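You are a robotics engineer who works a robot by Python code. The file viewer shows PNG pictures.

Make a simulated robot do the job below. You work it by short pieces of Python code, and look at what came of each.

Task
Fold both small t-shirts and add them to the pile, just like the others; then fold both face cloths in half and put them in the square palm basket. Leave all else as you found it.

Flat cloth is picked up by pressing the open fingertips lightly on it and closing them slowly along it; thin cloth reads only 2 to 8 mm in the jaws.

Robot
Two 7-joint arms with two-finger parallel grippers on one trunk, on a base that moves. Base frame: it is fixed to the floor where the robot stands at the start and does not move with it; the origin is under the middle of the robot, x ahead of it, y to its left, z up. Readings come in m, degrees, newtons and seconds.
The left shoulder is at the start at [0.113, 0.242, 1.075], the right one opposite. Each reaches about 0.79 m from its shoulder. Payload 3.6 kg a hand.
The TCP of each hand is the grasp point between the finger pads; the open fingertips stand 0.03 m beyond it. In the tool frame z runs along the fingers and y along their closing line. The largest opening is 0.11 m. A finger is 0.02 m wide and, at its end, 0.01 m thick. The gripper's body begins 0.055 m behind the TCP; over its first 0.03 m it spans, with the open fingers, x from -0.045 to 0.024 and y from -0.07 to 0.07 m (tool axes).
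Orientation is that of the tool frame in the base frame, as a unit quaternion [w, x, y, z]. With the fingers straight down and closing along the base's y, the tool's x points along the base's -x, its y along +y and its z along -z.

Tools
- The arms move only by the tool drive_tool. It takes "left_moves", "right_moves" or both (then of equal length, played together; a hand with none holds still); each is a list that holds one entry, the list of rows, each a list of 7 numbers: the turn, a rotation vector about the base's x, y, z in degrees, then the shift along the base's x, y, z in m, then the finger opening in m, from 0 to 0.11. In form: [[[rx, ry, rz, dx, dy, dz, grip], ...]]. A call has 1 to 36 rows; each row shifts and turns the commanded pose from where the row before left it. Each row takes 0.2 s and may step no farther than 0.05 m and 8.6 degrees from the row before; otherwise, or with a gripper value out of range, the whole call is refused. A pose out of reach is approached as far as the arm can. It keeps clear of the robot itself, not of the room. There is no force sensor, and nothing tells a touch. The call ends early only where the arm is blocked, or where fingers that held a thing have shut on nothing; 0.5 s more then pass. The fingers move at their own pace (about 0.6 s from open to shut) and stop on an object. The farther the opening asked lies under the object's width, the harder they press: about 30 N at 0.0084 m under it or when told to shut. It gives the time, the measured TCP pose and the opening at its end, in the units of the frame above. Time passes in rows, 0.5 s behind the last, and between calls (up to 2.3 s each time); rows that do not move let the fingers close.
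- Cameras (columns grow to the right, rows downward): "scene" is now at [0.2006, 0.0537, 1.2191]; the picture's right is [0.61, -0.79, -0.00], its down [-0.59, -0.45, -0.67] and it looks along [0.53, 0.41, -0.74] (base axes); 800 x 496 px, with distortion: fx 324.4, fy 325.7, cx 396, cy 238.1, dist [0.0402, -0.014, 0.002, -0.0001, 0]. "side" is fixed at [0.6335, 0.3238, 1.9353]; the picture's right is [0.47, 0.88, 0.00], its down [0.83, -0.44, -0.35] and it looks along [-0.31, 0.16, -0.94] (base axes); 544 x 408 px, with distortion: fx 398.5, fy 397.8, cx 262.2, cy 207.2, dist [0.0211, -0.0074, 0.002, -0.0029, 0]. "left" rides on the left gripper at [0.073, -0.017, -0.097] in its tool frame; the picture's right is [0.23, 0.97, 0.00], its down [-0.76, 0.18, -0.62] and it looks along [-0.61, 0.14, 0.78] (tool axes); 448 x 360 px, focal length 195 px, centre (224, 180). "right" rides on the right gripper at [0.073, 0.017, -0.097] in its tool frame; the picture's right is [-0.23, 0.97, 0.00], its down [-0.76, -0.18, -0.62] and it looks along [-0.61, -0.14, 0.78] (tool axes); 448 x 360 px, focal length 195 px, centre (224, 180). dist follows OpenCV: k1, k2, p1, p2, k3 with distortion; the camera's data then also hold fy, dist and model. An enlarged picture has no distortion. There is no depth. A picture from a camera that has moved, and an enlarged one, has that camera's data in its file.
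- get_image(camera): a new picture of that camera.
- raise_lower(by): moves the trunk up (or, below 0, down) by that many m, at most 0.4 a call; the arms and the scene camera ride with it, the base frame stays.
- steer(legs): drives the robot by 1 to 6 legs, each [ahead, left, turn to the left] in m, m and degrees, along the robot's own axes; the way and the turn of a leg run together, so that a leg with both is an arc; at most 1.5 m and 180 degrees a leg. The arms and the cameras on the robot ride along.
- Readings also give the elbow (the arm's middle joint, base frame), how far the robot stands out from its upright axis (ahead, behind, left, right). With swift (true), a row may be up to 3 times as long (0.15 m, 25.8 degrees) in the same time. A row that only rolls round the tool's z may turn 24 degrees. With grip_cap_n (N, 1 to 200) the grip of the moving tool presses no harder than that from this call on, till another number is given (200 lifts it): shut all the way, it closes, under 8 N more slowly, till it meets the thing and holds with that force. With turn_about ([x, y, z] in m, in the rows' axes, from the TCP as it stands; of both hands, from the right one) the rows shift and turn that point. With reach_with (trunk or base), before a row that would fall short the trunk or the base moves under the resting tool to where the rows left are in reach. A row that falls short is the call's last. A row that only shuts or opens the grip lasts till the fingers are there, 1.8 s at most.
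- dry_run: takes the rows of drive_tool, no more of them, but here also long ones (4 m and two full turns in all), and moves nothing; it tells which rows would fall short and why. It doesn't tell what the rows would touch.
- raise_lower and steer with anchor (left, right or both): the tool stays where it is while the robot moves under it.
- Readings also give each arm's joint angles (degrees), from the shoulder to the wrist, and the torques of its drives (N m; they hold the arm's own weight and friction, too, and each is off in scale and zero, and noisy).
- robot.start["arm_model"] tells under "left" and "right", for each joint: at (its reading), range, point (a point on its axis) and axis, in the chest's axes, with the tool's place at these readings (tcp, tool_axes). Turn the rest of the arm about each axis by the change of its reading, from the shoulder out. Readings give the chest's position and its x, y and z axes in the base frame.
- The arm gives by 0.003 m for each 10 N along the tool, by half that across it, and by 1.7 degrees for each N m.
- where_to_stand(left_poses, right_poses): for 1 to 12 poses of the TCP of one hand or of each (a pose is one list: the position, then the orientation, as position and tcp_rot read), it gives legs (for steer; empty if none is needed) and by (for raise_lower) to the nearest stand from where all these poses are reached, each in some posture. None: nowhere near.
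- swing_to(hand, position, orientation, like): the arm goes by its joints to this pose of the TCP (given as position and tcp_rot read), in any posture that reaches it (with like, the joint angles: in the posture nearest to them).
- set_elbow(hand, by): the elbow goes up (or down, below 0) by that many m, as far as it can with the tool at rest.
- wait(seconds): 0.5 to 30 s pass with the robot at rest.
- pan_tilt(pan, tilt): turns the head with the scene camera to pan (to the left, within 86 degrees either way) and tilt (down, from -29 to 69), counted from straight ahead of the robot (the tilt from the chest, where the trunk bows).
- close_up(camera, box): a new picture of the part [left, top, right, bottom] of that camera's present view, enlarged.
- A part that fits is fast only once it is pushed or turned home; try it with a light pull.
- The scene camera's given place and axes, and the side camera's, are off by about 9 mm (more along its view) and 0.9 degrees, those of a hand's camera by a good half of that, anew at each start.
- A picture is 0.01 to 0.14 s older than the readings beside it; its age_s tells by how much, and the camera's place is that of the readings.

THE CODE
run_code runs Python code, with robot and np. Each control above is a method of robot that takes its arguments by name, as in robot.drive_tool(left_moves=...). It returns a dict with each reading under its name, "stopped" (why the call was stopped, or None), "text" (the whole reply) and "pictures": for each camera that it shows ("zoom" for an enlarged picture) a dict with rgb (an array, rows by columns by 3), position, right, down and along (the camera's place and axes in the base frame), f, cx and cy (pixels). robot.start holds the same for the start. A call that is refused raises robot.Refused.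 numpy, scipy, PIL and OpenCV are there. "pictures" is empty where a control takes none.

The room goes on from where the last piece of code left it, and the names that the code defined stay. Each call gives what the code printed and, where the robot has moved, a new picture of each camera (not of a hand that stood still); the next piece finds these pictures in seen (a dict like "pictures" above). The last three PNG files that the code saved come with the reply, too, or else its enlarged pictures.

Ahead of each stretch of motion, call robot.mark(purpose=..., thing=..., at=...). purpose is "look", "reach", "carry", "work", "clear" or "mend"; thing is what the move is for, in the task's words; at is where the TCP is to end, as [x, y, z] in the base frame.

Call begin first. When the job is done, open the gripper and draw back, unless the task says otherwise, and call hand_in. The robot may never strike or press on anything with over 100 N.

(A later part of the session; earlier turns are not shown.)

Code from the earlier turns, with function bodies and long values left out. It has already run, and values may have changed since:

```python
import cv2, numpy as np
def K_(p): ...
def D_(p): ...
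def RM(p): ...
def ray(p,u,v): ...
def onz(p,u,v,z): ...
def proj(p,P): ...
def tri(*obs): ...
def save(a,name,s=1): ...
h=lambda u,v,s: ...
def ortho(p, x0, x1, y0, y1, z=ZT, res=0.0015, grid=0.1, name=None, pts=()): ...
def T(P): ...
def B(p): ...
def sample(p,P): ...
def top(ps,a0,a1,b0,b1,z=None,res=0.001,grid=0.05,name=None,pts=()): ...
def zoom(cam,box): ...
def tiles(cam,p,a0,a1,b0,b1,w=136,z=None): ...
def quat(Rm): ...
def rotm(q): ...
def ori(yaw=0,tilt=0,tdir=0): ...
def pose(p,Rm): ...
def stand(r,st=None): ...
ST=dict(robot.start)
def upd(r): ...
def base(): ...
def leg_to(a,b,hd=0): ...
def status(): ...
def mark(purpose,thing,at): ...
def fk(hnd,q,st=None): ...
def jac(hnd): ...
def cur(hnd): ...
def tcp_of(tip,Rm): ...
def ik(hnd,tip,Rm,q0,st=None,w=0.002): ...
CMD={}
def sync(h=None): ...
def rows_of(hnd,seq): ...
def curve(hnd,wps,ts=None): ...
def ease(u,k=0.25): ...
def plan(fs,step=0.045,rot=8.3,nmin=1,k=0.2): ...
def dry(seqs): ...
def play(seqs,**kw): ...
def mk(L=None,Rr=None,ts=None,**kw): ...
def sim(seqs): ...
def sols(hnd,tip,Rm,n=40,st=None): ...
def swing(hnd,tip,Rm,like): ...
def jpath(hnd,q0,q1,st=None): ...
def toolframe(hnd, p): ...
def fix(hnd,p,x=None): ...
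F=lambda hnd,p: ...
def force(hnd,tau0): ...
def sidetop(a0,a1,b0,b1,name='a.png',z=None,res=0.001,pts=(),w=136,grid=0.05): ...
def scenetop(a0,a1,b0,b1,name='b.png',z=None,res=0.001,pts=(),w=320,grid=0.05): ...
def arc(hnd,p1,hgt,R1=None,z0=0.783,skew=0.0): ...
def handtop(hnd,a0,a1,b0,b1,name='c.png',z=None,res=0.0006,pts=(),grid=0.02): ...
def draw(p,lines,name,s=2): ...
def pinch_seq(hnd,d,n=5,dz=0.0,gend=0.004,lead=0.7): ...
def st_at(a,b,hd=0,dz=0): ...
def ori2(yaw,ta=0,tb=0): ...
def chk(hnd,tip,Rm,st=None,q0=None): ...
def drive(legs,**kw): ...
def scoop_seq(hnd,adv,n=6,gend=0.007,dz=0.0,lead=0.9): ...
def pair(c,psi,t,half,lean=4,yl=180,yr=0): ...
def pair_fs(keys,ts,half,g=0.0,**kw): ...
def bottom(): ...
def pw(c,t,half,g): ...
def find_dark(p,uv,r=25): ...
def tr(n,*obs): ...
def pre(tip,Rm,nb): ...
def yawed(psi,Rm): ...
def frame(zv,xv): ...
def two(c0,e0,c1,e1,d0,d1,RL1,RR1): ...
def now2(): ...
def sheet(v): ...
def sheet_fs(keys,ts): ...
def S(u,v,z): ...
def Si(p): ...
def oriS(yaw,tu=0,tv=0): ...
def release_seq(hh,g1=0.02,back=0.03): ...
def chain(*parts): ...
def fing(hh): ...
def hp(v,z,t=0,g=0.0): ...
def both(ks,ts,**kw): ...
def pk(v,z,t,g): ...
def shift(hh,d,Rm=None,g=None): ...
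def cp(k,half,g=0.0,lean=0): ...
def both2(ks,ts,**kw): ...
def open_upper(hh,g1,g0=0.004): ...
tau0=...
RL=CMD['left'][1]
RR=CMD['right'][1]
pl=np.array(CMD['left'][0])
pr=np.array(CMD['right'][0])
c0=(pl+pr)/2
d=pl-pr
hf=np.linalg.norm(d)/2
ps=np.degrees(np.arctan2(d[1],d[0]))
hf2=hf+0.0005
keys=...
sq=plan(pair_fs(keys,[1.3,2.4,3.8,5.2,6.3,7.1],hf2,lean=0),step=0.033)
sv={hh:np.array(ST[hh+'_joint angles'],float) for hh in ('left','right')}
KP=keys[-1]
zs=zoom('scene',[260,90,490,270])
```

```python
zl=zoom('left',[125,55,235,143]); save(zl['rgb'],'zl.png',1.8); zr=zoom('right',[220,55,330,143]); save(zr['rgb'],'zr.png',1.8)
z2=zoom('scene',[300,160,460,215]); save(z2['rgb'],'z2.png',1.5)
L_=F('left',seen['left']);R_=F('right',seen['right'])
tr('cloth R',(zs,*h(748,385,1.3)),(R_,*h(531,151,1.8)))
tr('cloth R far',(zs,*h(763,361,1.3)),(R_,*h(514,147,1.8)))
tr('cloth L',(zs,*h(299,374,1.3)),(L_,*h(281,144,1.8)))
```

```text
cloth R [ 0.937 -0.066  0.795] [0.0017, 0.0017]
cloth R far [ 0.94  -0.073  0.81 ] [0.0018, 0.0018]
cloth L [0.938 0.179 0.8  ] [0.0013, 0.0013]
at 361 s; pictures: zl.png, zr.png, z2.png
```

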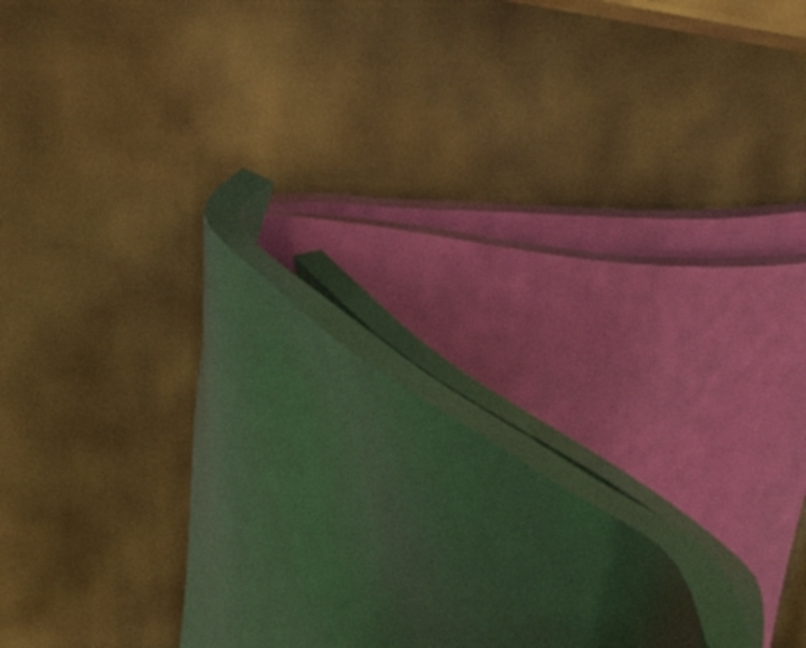

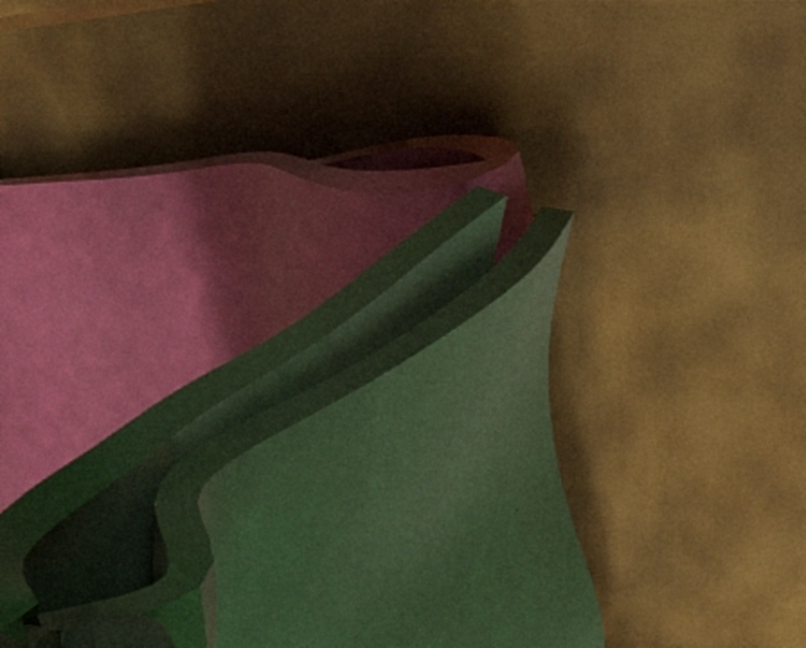

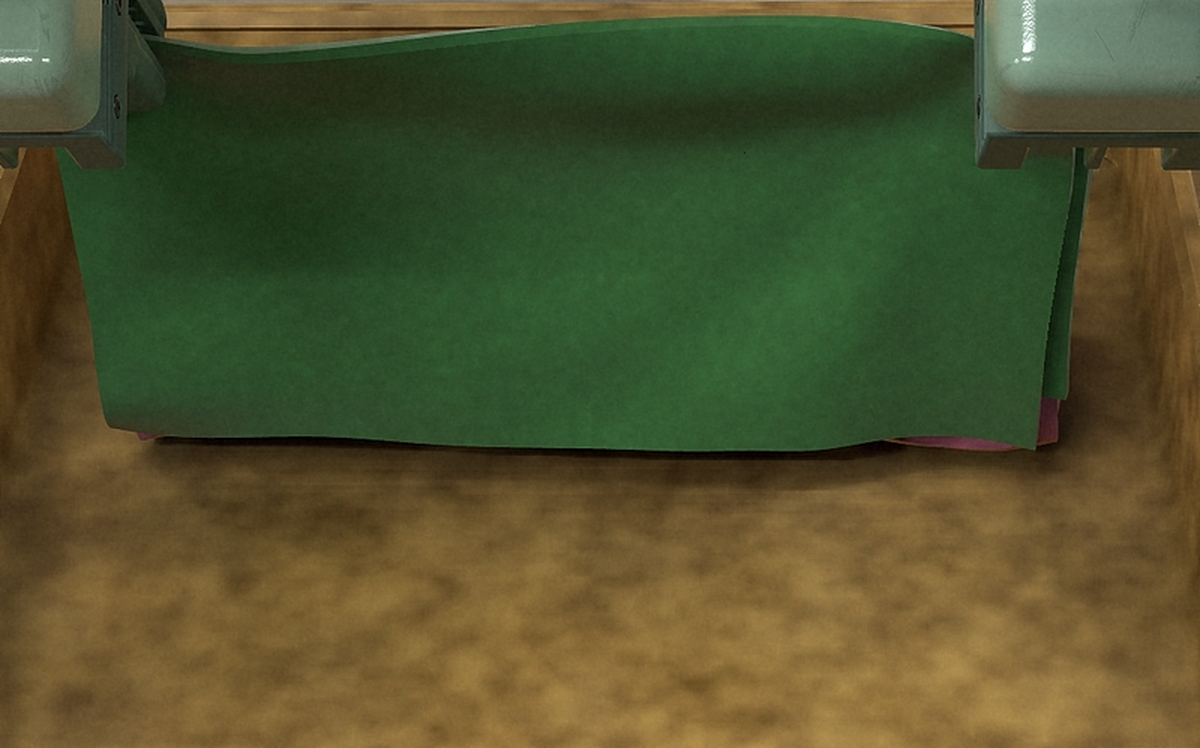

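```python
keys=[KP,[0.928,0.052,0.898,90,-38],[0.907,0.052,0.882,90,-38],[0.876,0.052,0.85,90,-38],[0.854,0.052,0.827,90,-38]]
sq=plan(pair_fs(keys,[0.9,1.9,3.4,4.6],hf2,lean=0),step=0.016); sim(sq); r=dry(sq)
if 'every row' in r['text']:
    mark('carry','green face cloth',[0.836,0.16,0.85]); play(sq); KP=keys[-1]; status()
    for hh in ('left','right'): save(robot.get_image(camera=hh)['pictures'][hh]['rgb'],hh+'.png',1.8)
    zs=zoom('scene',[260,110,490,280]); save(zs['rgb'],'z1.png',1.3)
```

```text
left 3 [ 106.   32.  -94.   94. -149.   83.  135.] 0.0 elbow [0.62 0.4  1.08]
left 7 [ 102.   35.  -97.  104. -156.   85.  143.] 0.0 elbow [0.61 0.42 1.06]
left 10 [ 100.   36.  -98.  108. -160.   85.  147.] 0.0 elbow [0.6  0.42 1.05]
right 3 [  79.   14.  -55.   88.   66. -113.   -1.] 0.0 elbow [ 0.62 -0.28  0.96]
right 7 [  72.   17.  -58.   98.   64. -115.    6.] 0.0 elbow [ 0.6  -0.29  0.92]
right 10 [  69.   19.  -59.  102.   62. -115.    8.] 0.0 elbow [ 0.59 -0.3   0.91]
11 rows: every row is in reach
left cmd [0.854  0.1598 0.827 ] is [0.8537 0.1602 0.8273] gap 0.0046 tau [15.59, 1.49, 7.61, 0.24]
right cmd [ 0.854  -0.0558  0.827 ] is [ 0.8537 -0.0553  0.8271] gap 0.004 tau [18.36, -0.53, 5.35, 2.47]
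t 363.9 base [0.2276 0.015  0.1   ] chest [0.3188 0.0172 1.0807]
left tcp [0.8353 0.1605 0.851 ] tip [0.8537 0.1602 0.8273] z [ 0.61 -0.01 -0.79] y [0.79 0.   0.61] gap 0.0046
   q [99.3, 37.0, -96.7, 108.1, -160.1, 85.7, 145.8] tau [15.59, 1.49, 7.61, 0.24, -0.51, 0.03, -0.03] elbow [0.602 0.423 1.046]
right tcp [ 0.8353 -0.0554  0.8508] tip [ 0.8537 -0.0553  0.8271] z [ 0.61  0.   -0.79] y [-0.79  0.   -0.61] gap 0.004
   q [69.1, 18.6, -59.1, 102.2, 62.0, -115.6, 8.5] tau [18.36, -0.53, 5.35, 2.47, -0.5, -0.49, 0.04] elbow [ 0.592 -0.3    0.91 ]
at 364 s; pictures: scene, right, left, side, left.png, right.png, z1.png
```

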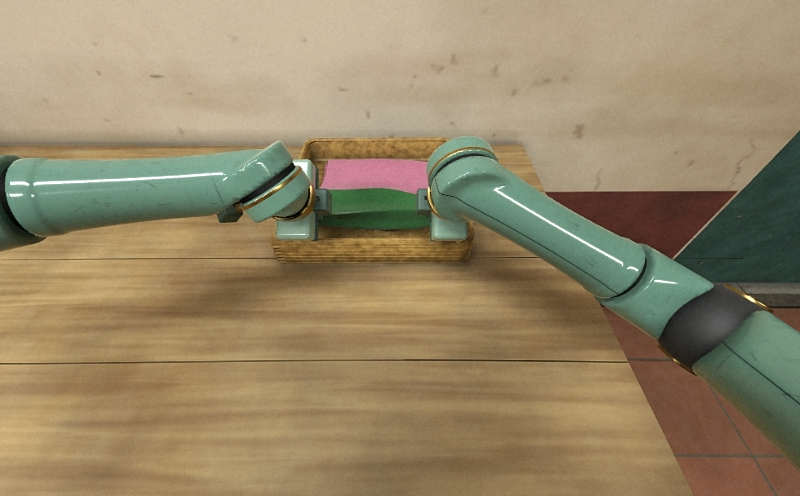

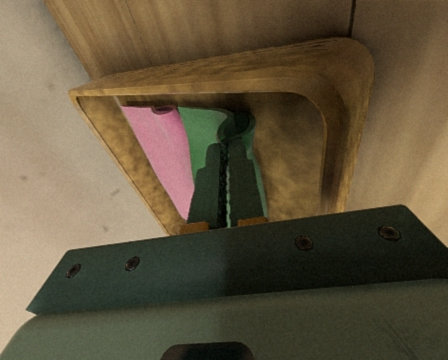

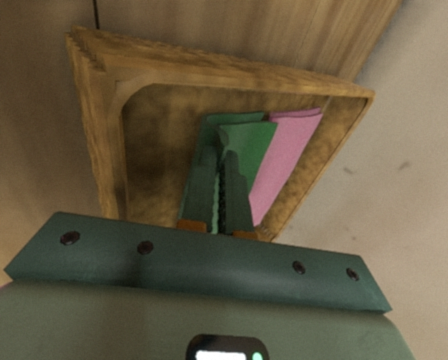

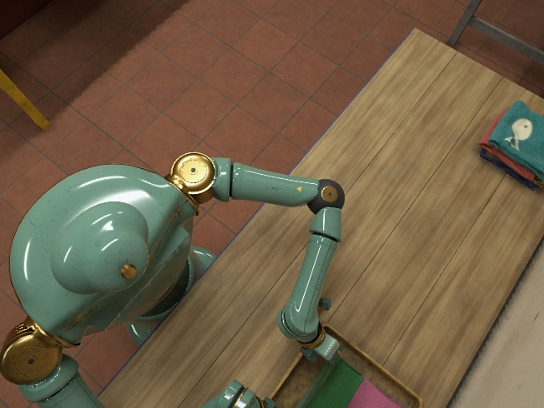

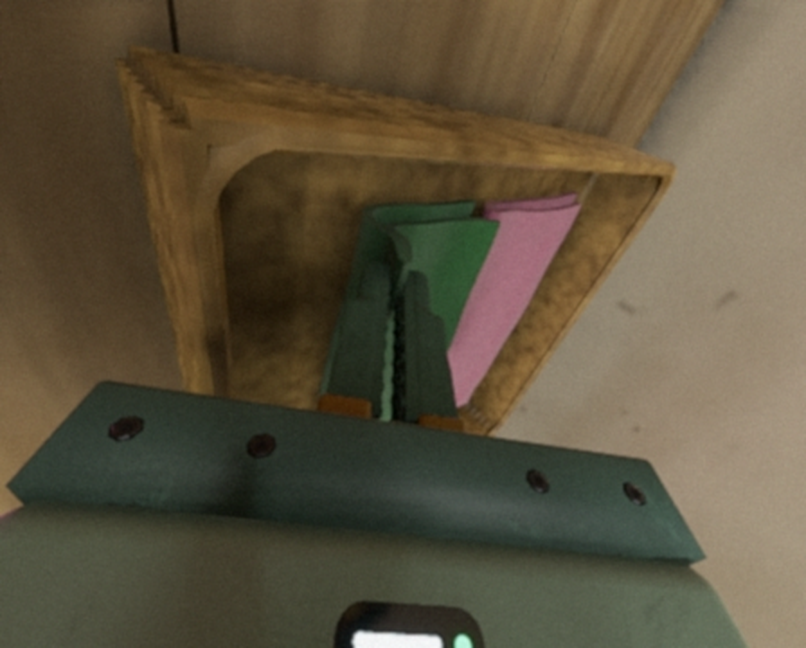

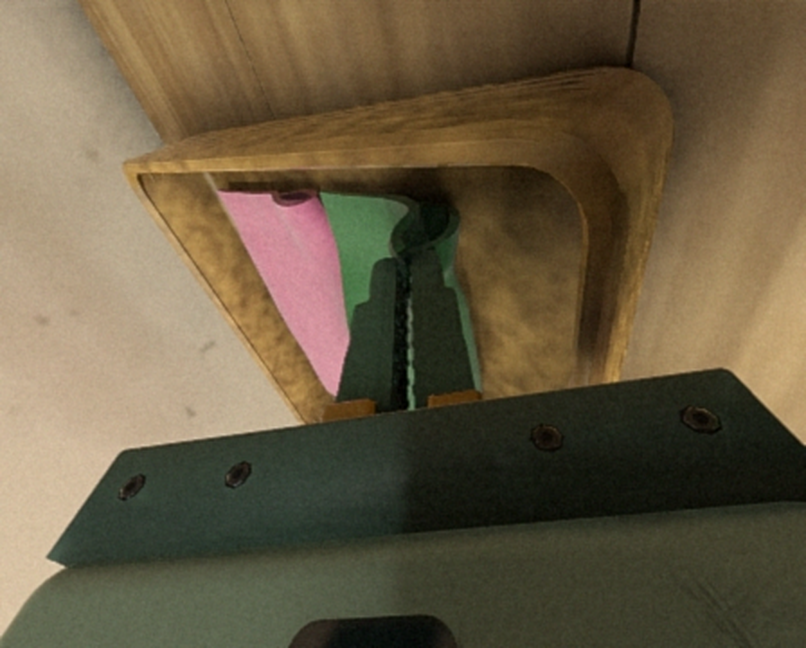

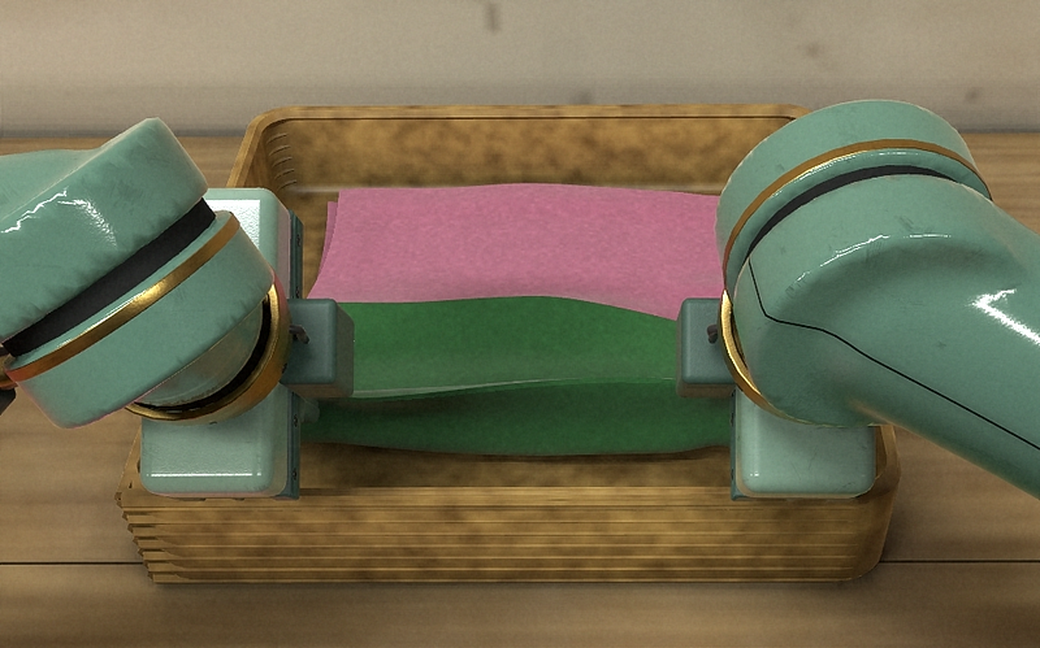

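```python
L_=F('left',seen['left']);R_=F('right',seen['right'])
for z in (0.829,0.835):
    print(z,'L inner',[T(onz(L_,*h(*uv,1.8),z)).round(3) for uv in [(221,230),(227,330)]],'R inner',[T(onz(R_,*h(*uv,1.8),z)).round(3) for uv in [(587,230),(580,330)]])
for z in (0.785,0.79): print('edges',T(onz(L_,*h(473,201,1.8),z)).round(3),T(onz(L_,*h(498,221,1.8),z+0.006)).round(3),T(onz(R_,*h(321,192,1.8),z+0.006)).round(3))
save(zoom('left',[170,85,300,189])['rgb'],'zl.png',1.8); save(zoom('right',[160,80,290,184])['rgb'],'zr.png',1.8)
```

```text
0.829 L inner [array([0.788, 0.192, 0.829]), array([0.788, 0.159, 0.829])] R inner [array([ 0.789, -0.081,  0.829]), array([ 0.789, -0.048,  0.829])]
0.835 L inner [array([0.787, 0.195, 0.835]), array([0.786, 0.164, 0.835])] R inner [array([ 0.788, -0.084,  0.835]), array([ 0.787, -0.053,  0.835])]
edges [0.941 0.176 0.785] [0.966 0.165 0.791] [ 0.943 -0.072  0.791]
edges [0.934 0.179 0.79 ] [0.958 0.168 0.796] [ 0.936 -0.074  0.796]
at 364 s; pictures: zl.png, zr.png
```

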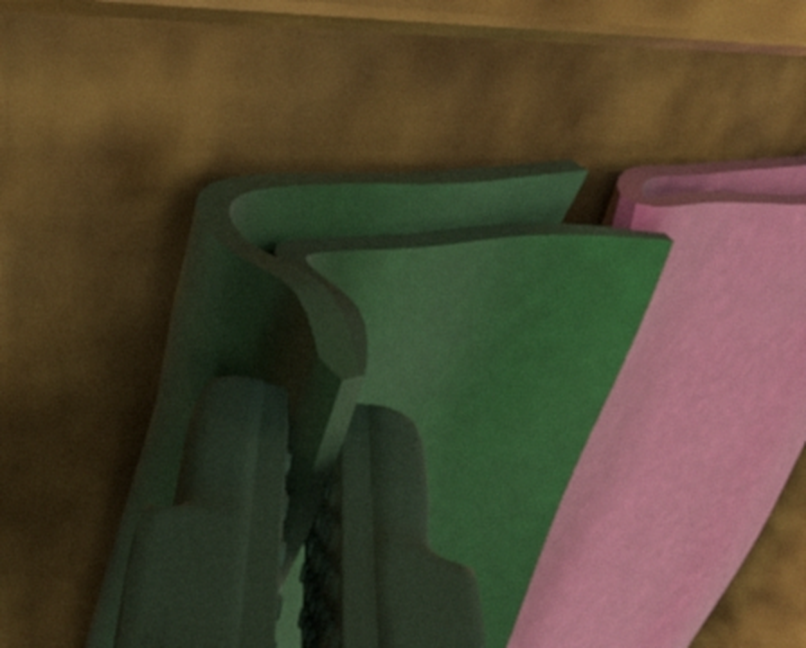

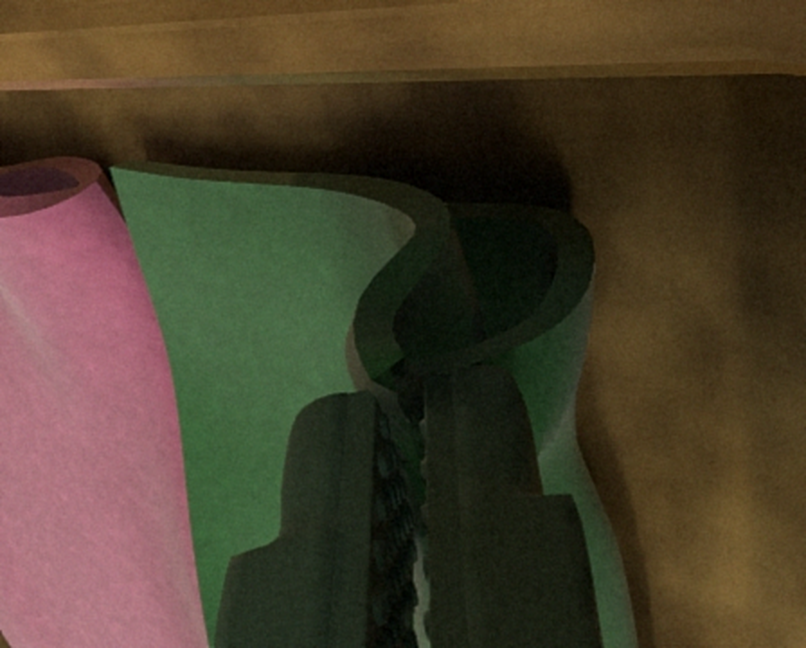

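```python
sq=chain(lambda:plan(pair_fs([KP,[0.839,0.052,0.819,90,-33],[0.830,0.052,0.808,90,-28]],[1,2],hf2,lean=0),step=0.009),
  lambda:{hh:open_upper(hh,0.02) for hh in ('left','right')},
  lambda:both2([cp([0.829,0.052,0.828,90,-28],hf2,0.02),cp([0.815,0.052,0.86,90,-26],hf2,0.022),cp([0.785,0.052,0.92,90,-20],hf2+0.02,0.036)],[1.3,2.4,3.6],step=0.026))
sim(sq); r=dry(sq)
if 'every row' in r['text']:
    mark('carry','green face cloth',[0.816,0.16,0.835])
    play(sq); status()
    for hh in ('left','right'): save(robot.get_image(camera=hh)['pictures'][hh]['rgb'],hh+'.png',1.8)
    zs=zoom('scene',[260,110,490,280]); save(zs['rgb'],'z1.png',1.3)
```

```text
right 3 [  69.   18.  -58.  100.   74. -123.   12.] 0.0 elbow [ 0.59 -0.3   0.91]
right 7 [  70.   17.  -58.   99.   74. -122.   10.] 0.0 elbow [ 0.6  -0.29  0.91]
right 11 [  73.   18.  -57.  102.   83. -130.   17.] 0.0 elbow [ 0.6  -0.3   0.93]
right 15 [  88.   23.  -62.  107.  113. -139.   33.] 0.0 elbow [ 0.63 -0.32  1.  ]
right 16 [  90.   24.  -62.  107.  115. -140.   34.] 0.0 elbow [ 0.63 -0.33  1.01]
left 3 [  99.   36.  -96.  106. -150.   88.  141.] 0.0 elbow [0.6  0.42 1.05]
left 7 [ 100.   36.  -96.  104. -149.   88.  139.] 0.0 elbow [0.61 0.42 1.05]
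left 11 [ 103.   37.  -95.  108. -147.   92.  138.] 0.0 elbow [0.6  0.42 1.06]
left 15 [ 113.   41.  -91.  112. -134.  102.  130.] 0.0 elbow [0.59 0.44 1.11]
left 16 [ 114.   41.  -91.  112. -133.  103.  129.] 0.0 elbow [0.59 0.44 1.11]
17 rows: every row is in reach
right cmd [ 0.785  -0.0758  0.92  ] is [ 0.7847 -0.0761  0.9202] gap 0.0348 tau [19.02, -0.74, 5.71, 1.39]
left cmd [0.785  0.1798 0.92  ] is [0.7843 0.1802 0.9201] gap 0.0347 tau [14.53, -1.03, 7.52, -1.15]
t 368.1 base [0.2276 0.015  0.1   ] chest [0.3184 0.0168 1.0819]
left tcp [0.774  0.1804 0.9483] tip [0.7843 0.1802 0.9201] z [ 0.34 -0.01 -0.94] y [0.94 0.   0.34] gap 0.0347
   q [114.3, 41.5, -92.1, 112.4, -132.3, 101.6, 130.0] tau [14.53, -1.03, 7.52, -1.15, -0.28, -0.13, -0.01] elbow [0.587 0.444 1.118]
right tcp [ 0.7744 -0.076   0.9484] tip [ 0.7847 -0.0761  0.9202] z [ 0.34 -0.   -0.94] y [-0.94  0.   -0.34] gap 0.0348
   q [89.1, 23.7, -61.4, 107.2, 115.6, -141.1, 34.9] tau [19.02, -0.74, 5.71, 1.39, -0.24, -0.18, 0.03] elbow [ 0.626 -0.327  1.01 ]
at 368 s; pictures: scene, right, left, side, left.png, right.png, z1.png
```

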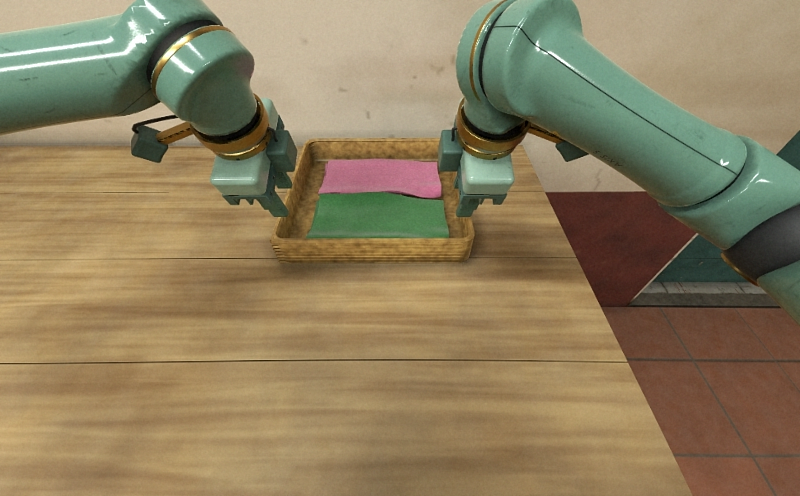

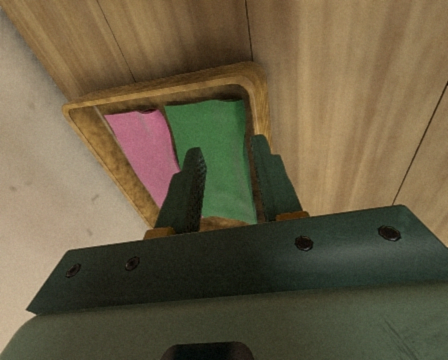

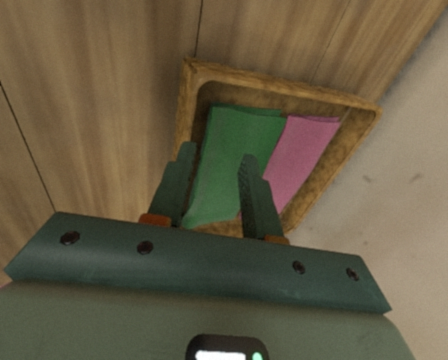

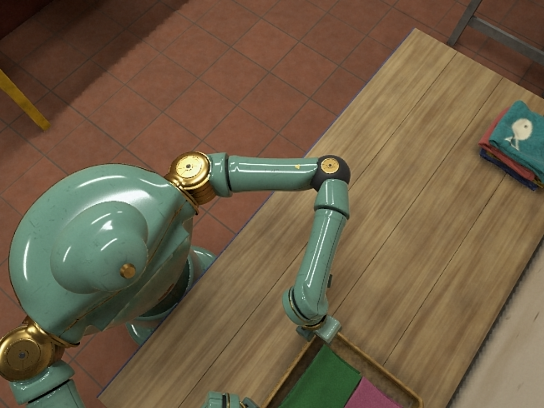

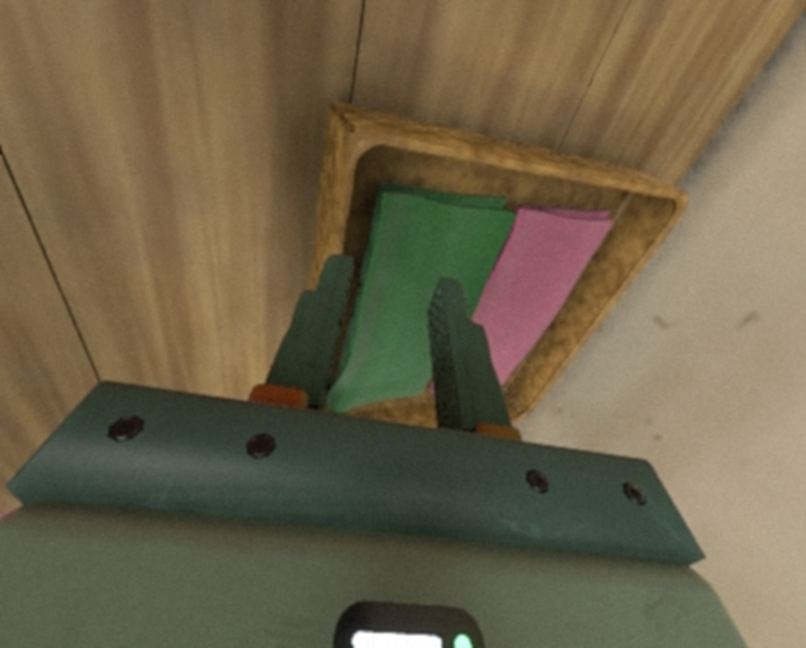

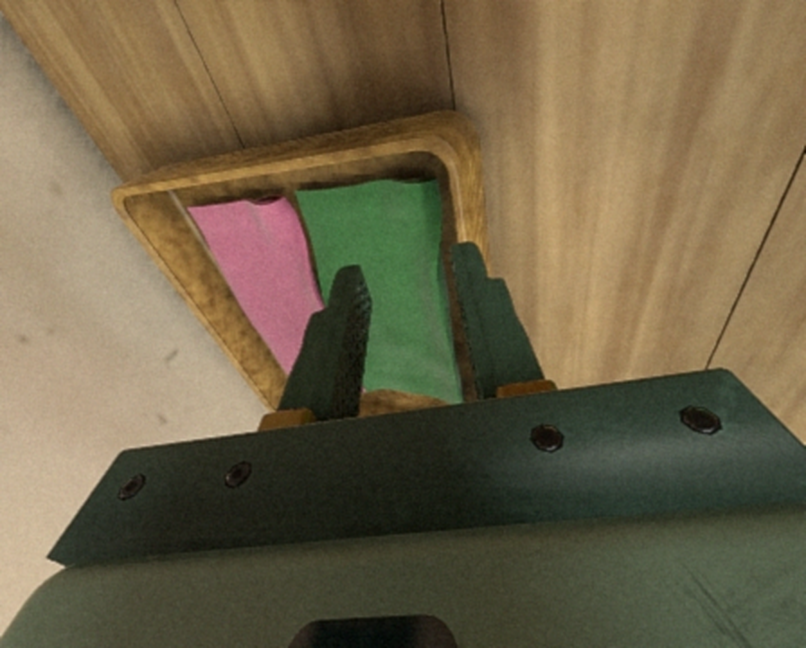

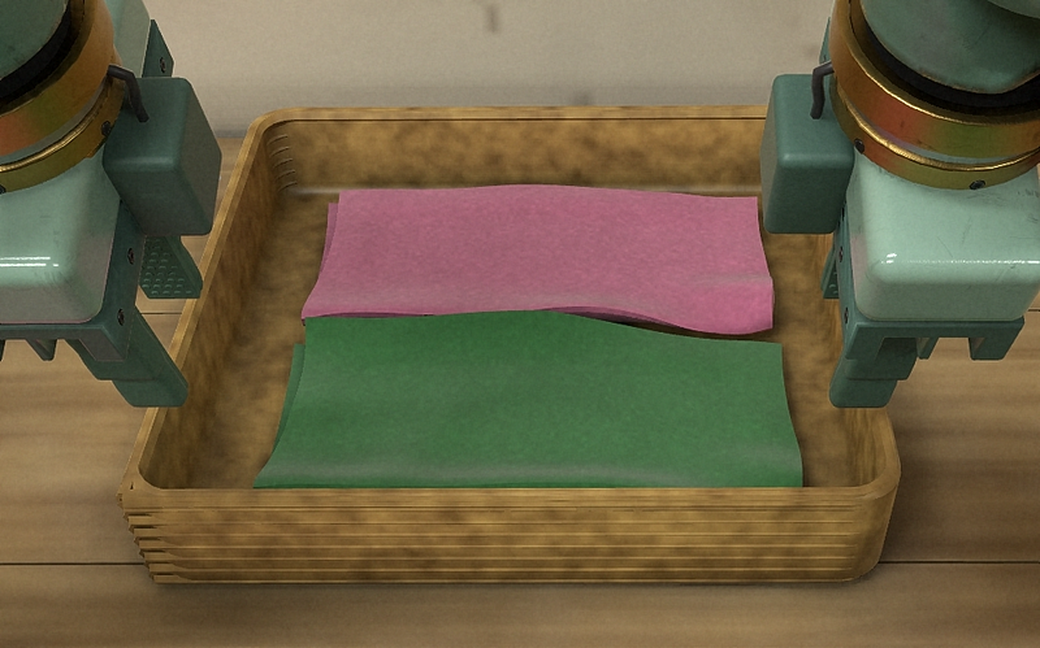

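```python
zl=zoom('left',[195,85,350,209]); save(zl['rgb'],'zl.png',2); zr=zoom('right',[95,80,255,208]); save(zr['rgb'],'zr.png',2)
zp=zoom('side',[465,88,544,200]); save(zp['rgb'],'zp.png',1.8)
L_=F('left',seen['left'])
print('green L corners',T(onz(L_,*h(506,197,1.8),0.786)).round(3),T(onz(L_,*h(516,212,1.8),0.792)).round(3),'fold',T(onz(L_,*h(381,187,1.8),0.788)).round(3))
print('pink L corners',T(onz(L_,*h(611,211,1.8),0.786)).round(3),T(onz(L_,*h(613,221,1.8),0.790)).round(3),'fold',T(onz(L_,*h(518,209,1.8),0.788)).round(3))
```

```text
green L corners [0.932 0.18  0.786] [0.944 0.171 0.792] fold [0.819 0.176 0.788]
pink L corners [1.064 0.181 0.786] [1.07  0.172 0.79 ] fold [0.948 0.172 0.788]
at 368 s; pictures: zl.png, zr.png, zp.png
```

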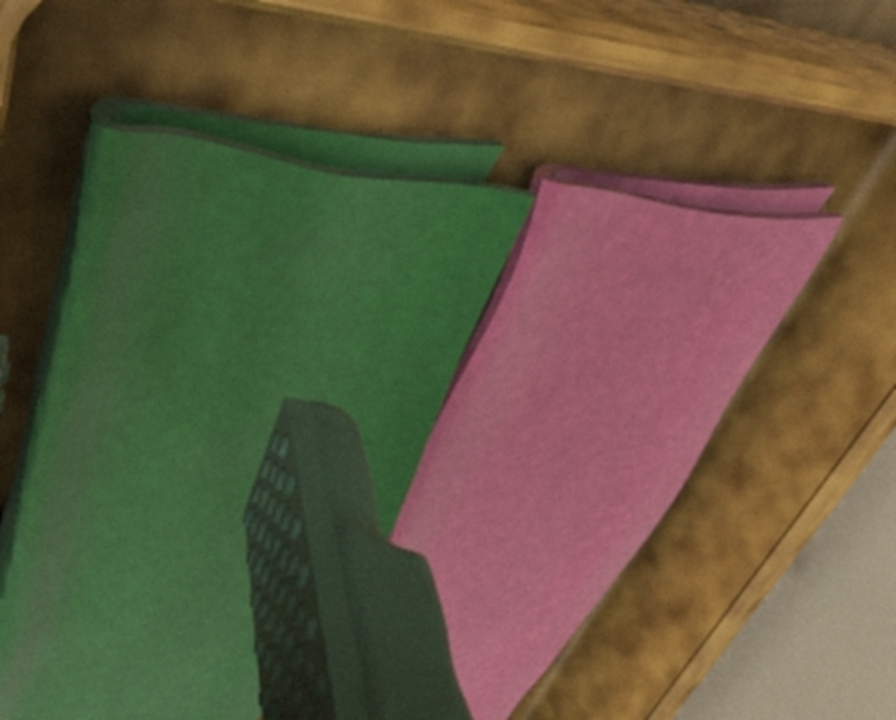

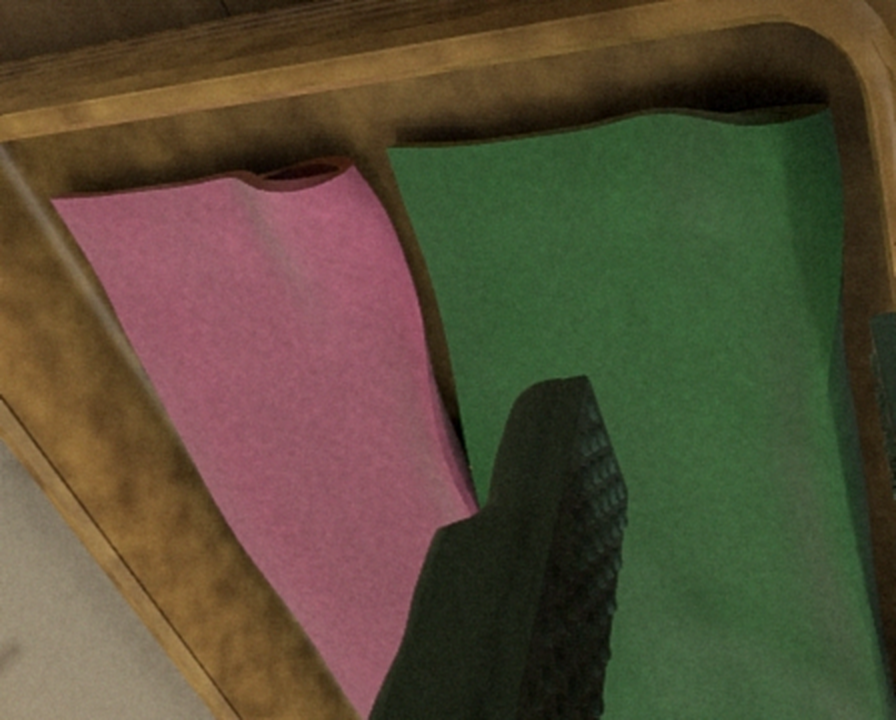

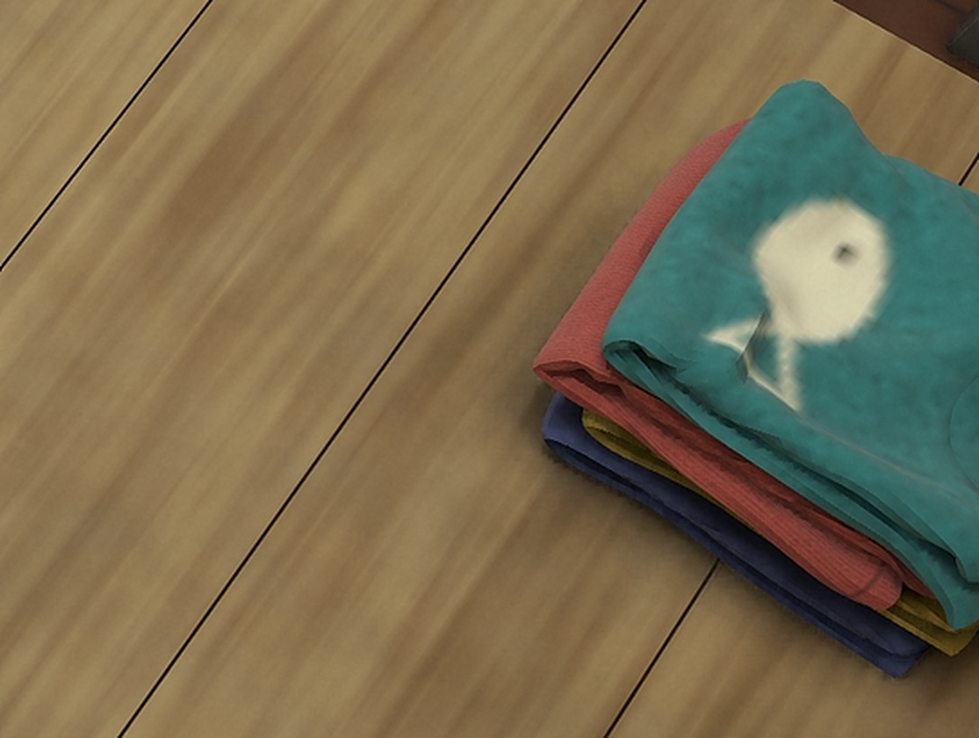

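```python
sq=both2([cp([0.68,0.03,0.975,90,-8],0.17,0.07)],[1],step=0.04); r=dry(sq)
if 'every row' in r['text']:
    mark('clear','green face cloth',[0.675,0.20,1.005]); play(sq)
    scenetop(0.72,1.17,-0.2,0.3,'b.png',z=0.785,res=0.0007)
```

```text
5 rows: every row is in reach
left cmd [0.68  0.2   0.975] is [0.6804 0.2003 0.9748] gap 0.0698 tau [12.9, -1.68, 6.88, -2.3]
right cmd [ 0.68  -0.14   0.975] is [ 0.6792 -0.1396  0.9755] gap 0.0698 tau [16.32, -0.39, 5.31, -0.48]
at 370 s; pictures: scene, right, left, side, b.png
```

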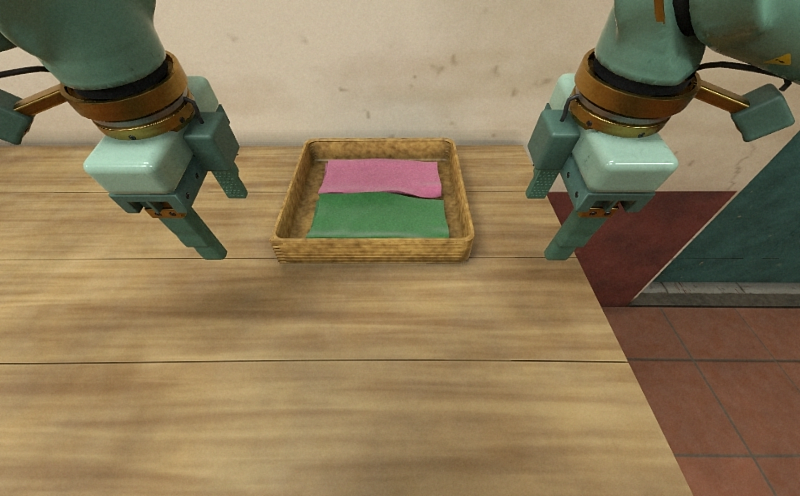

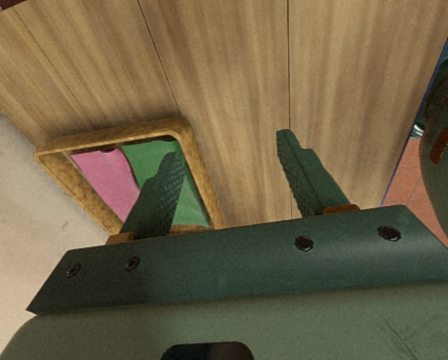

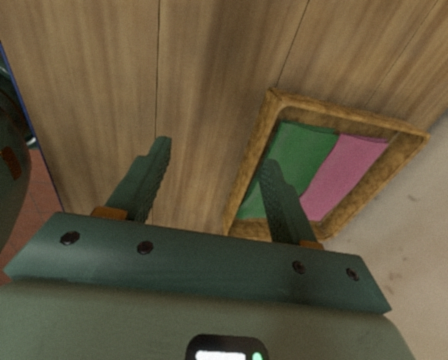

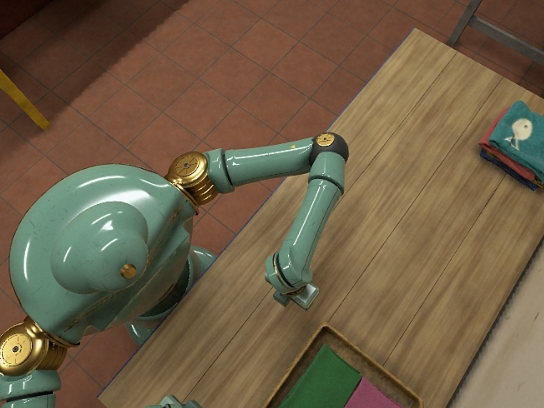

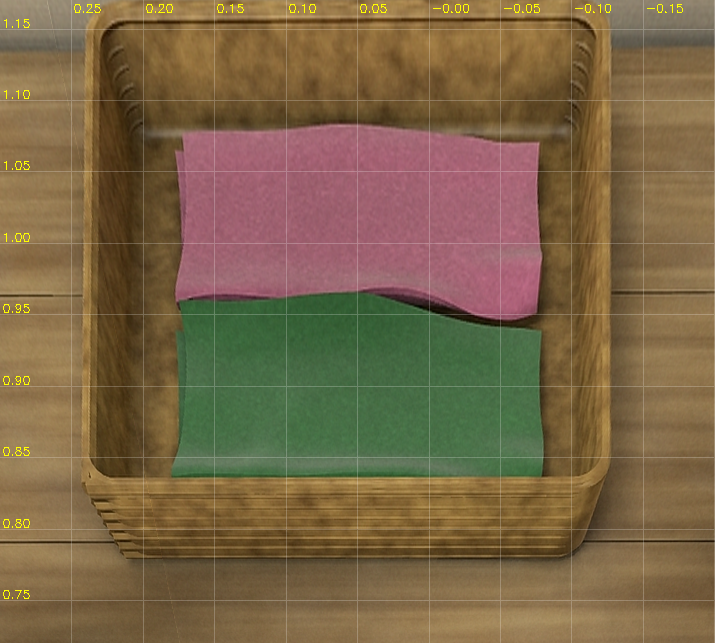

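Request:
hand_in()

```text
Handed in.
```

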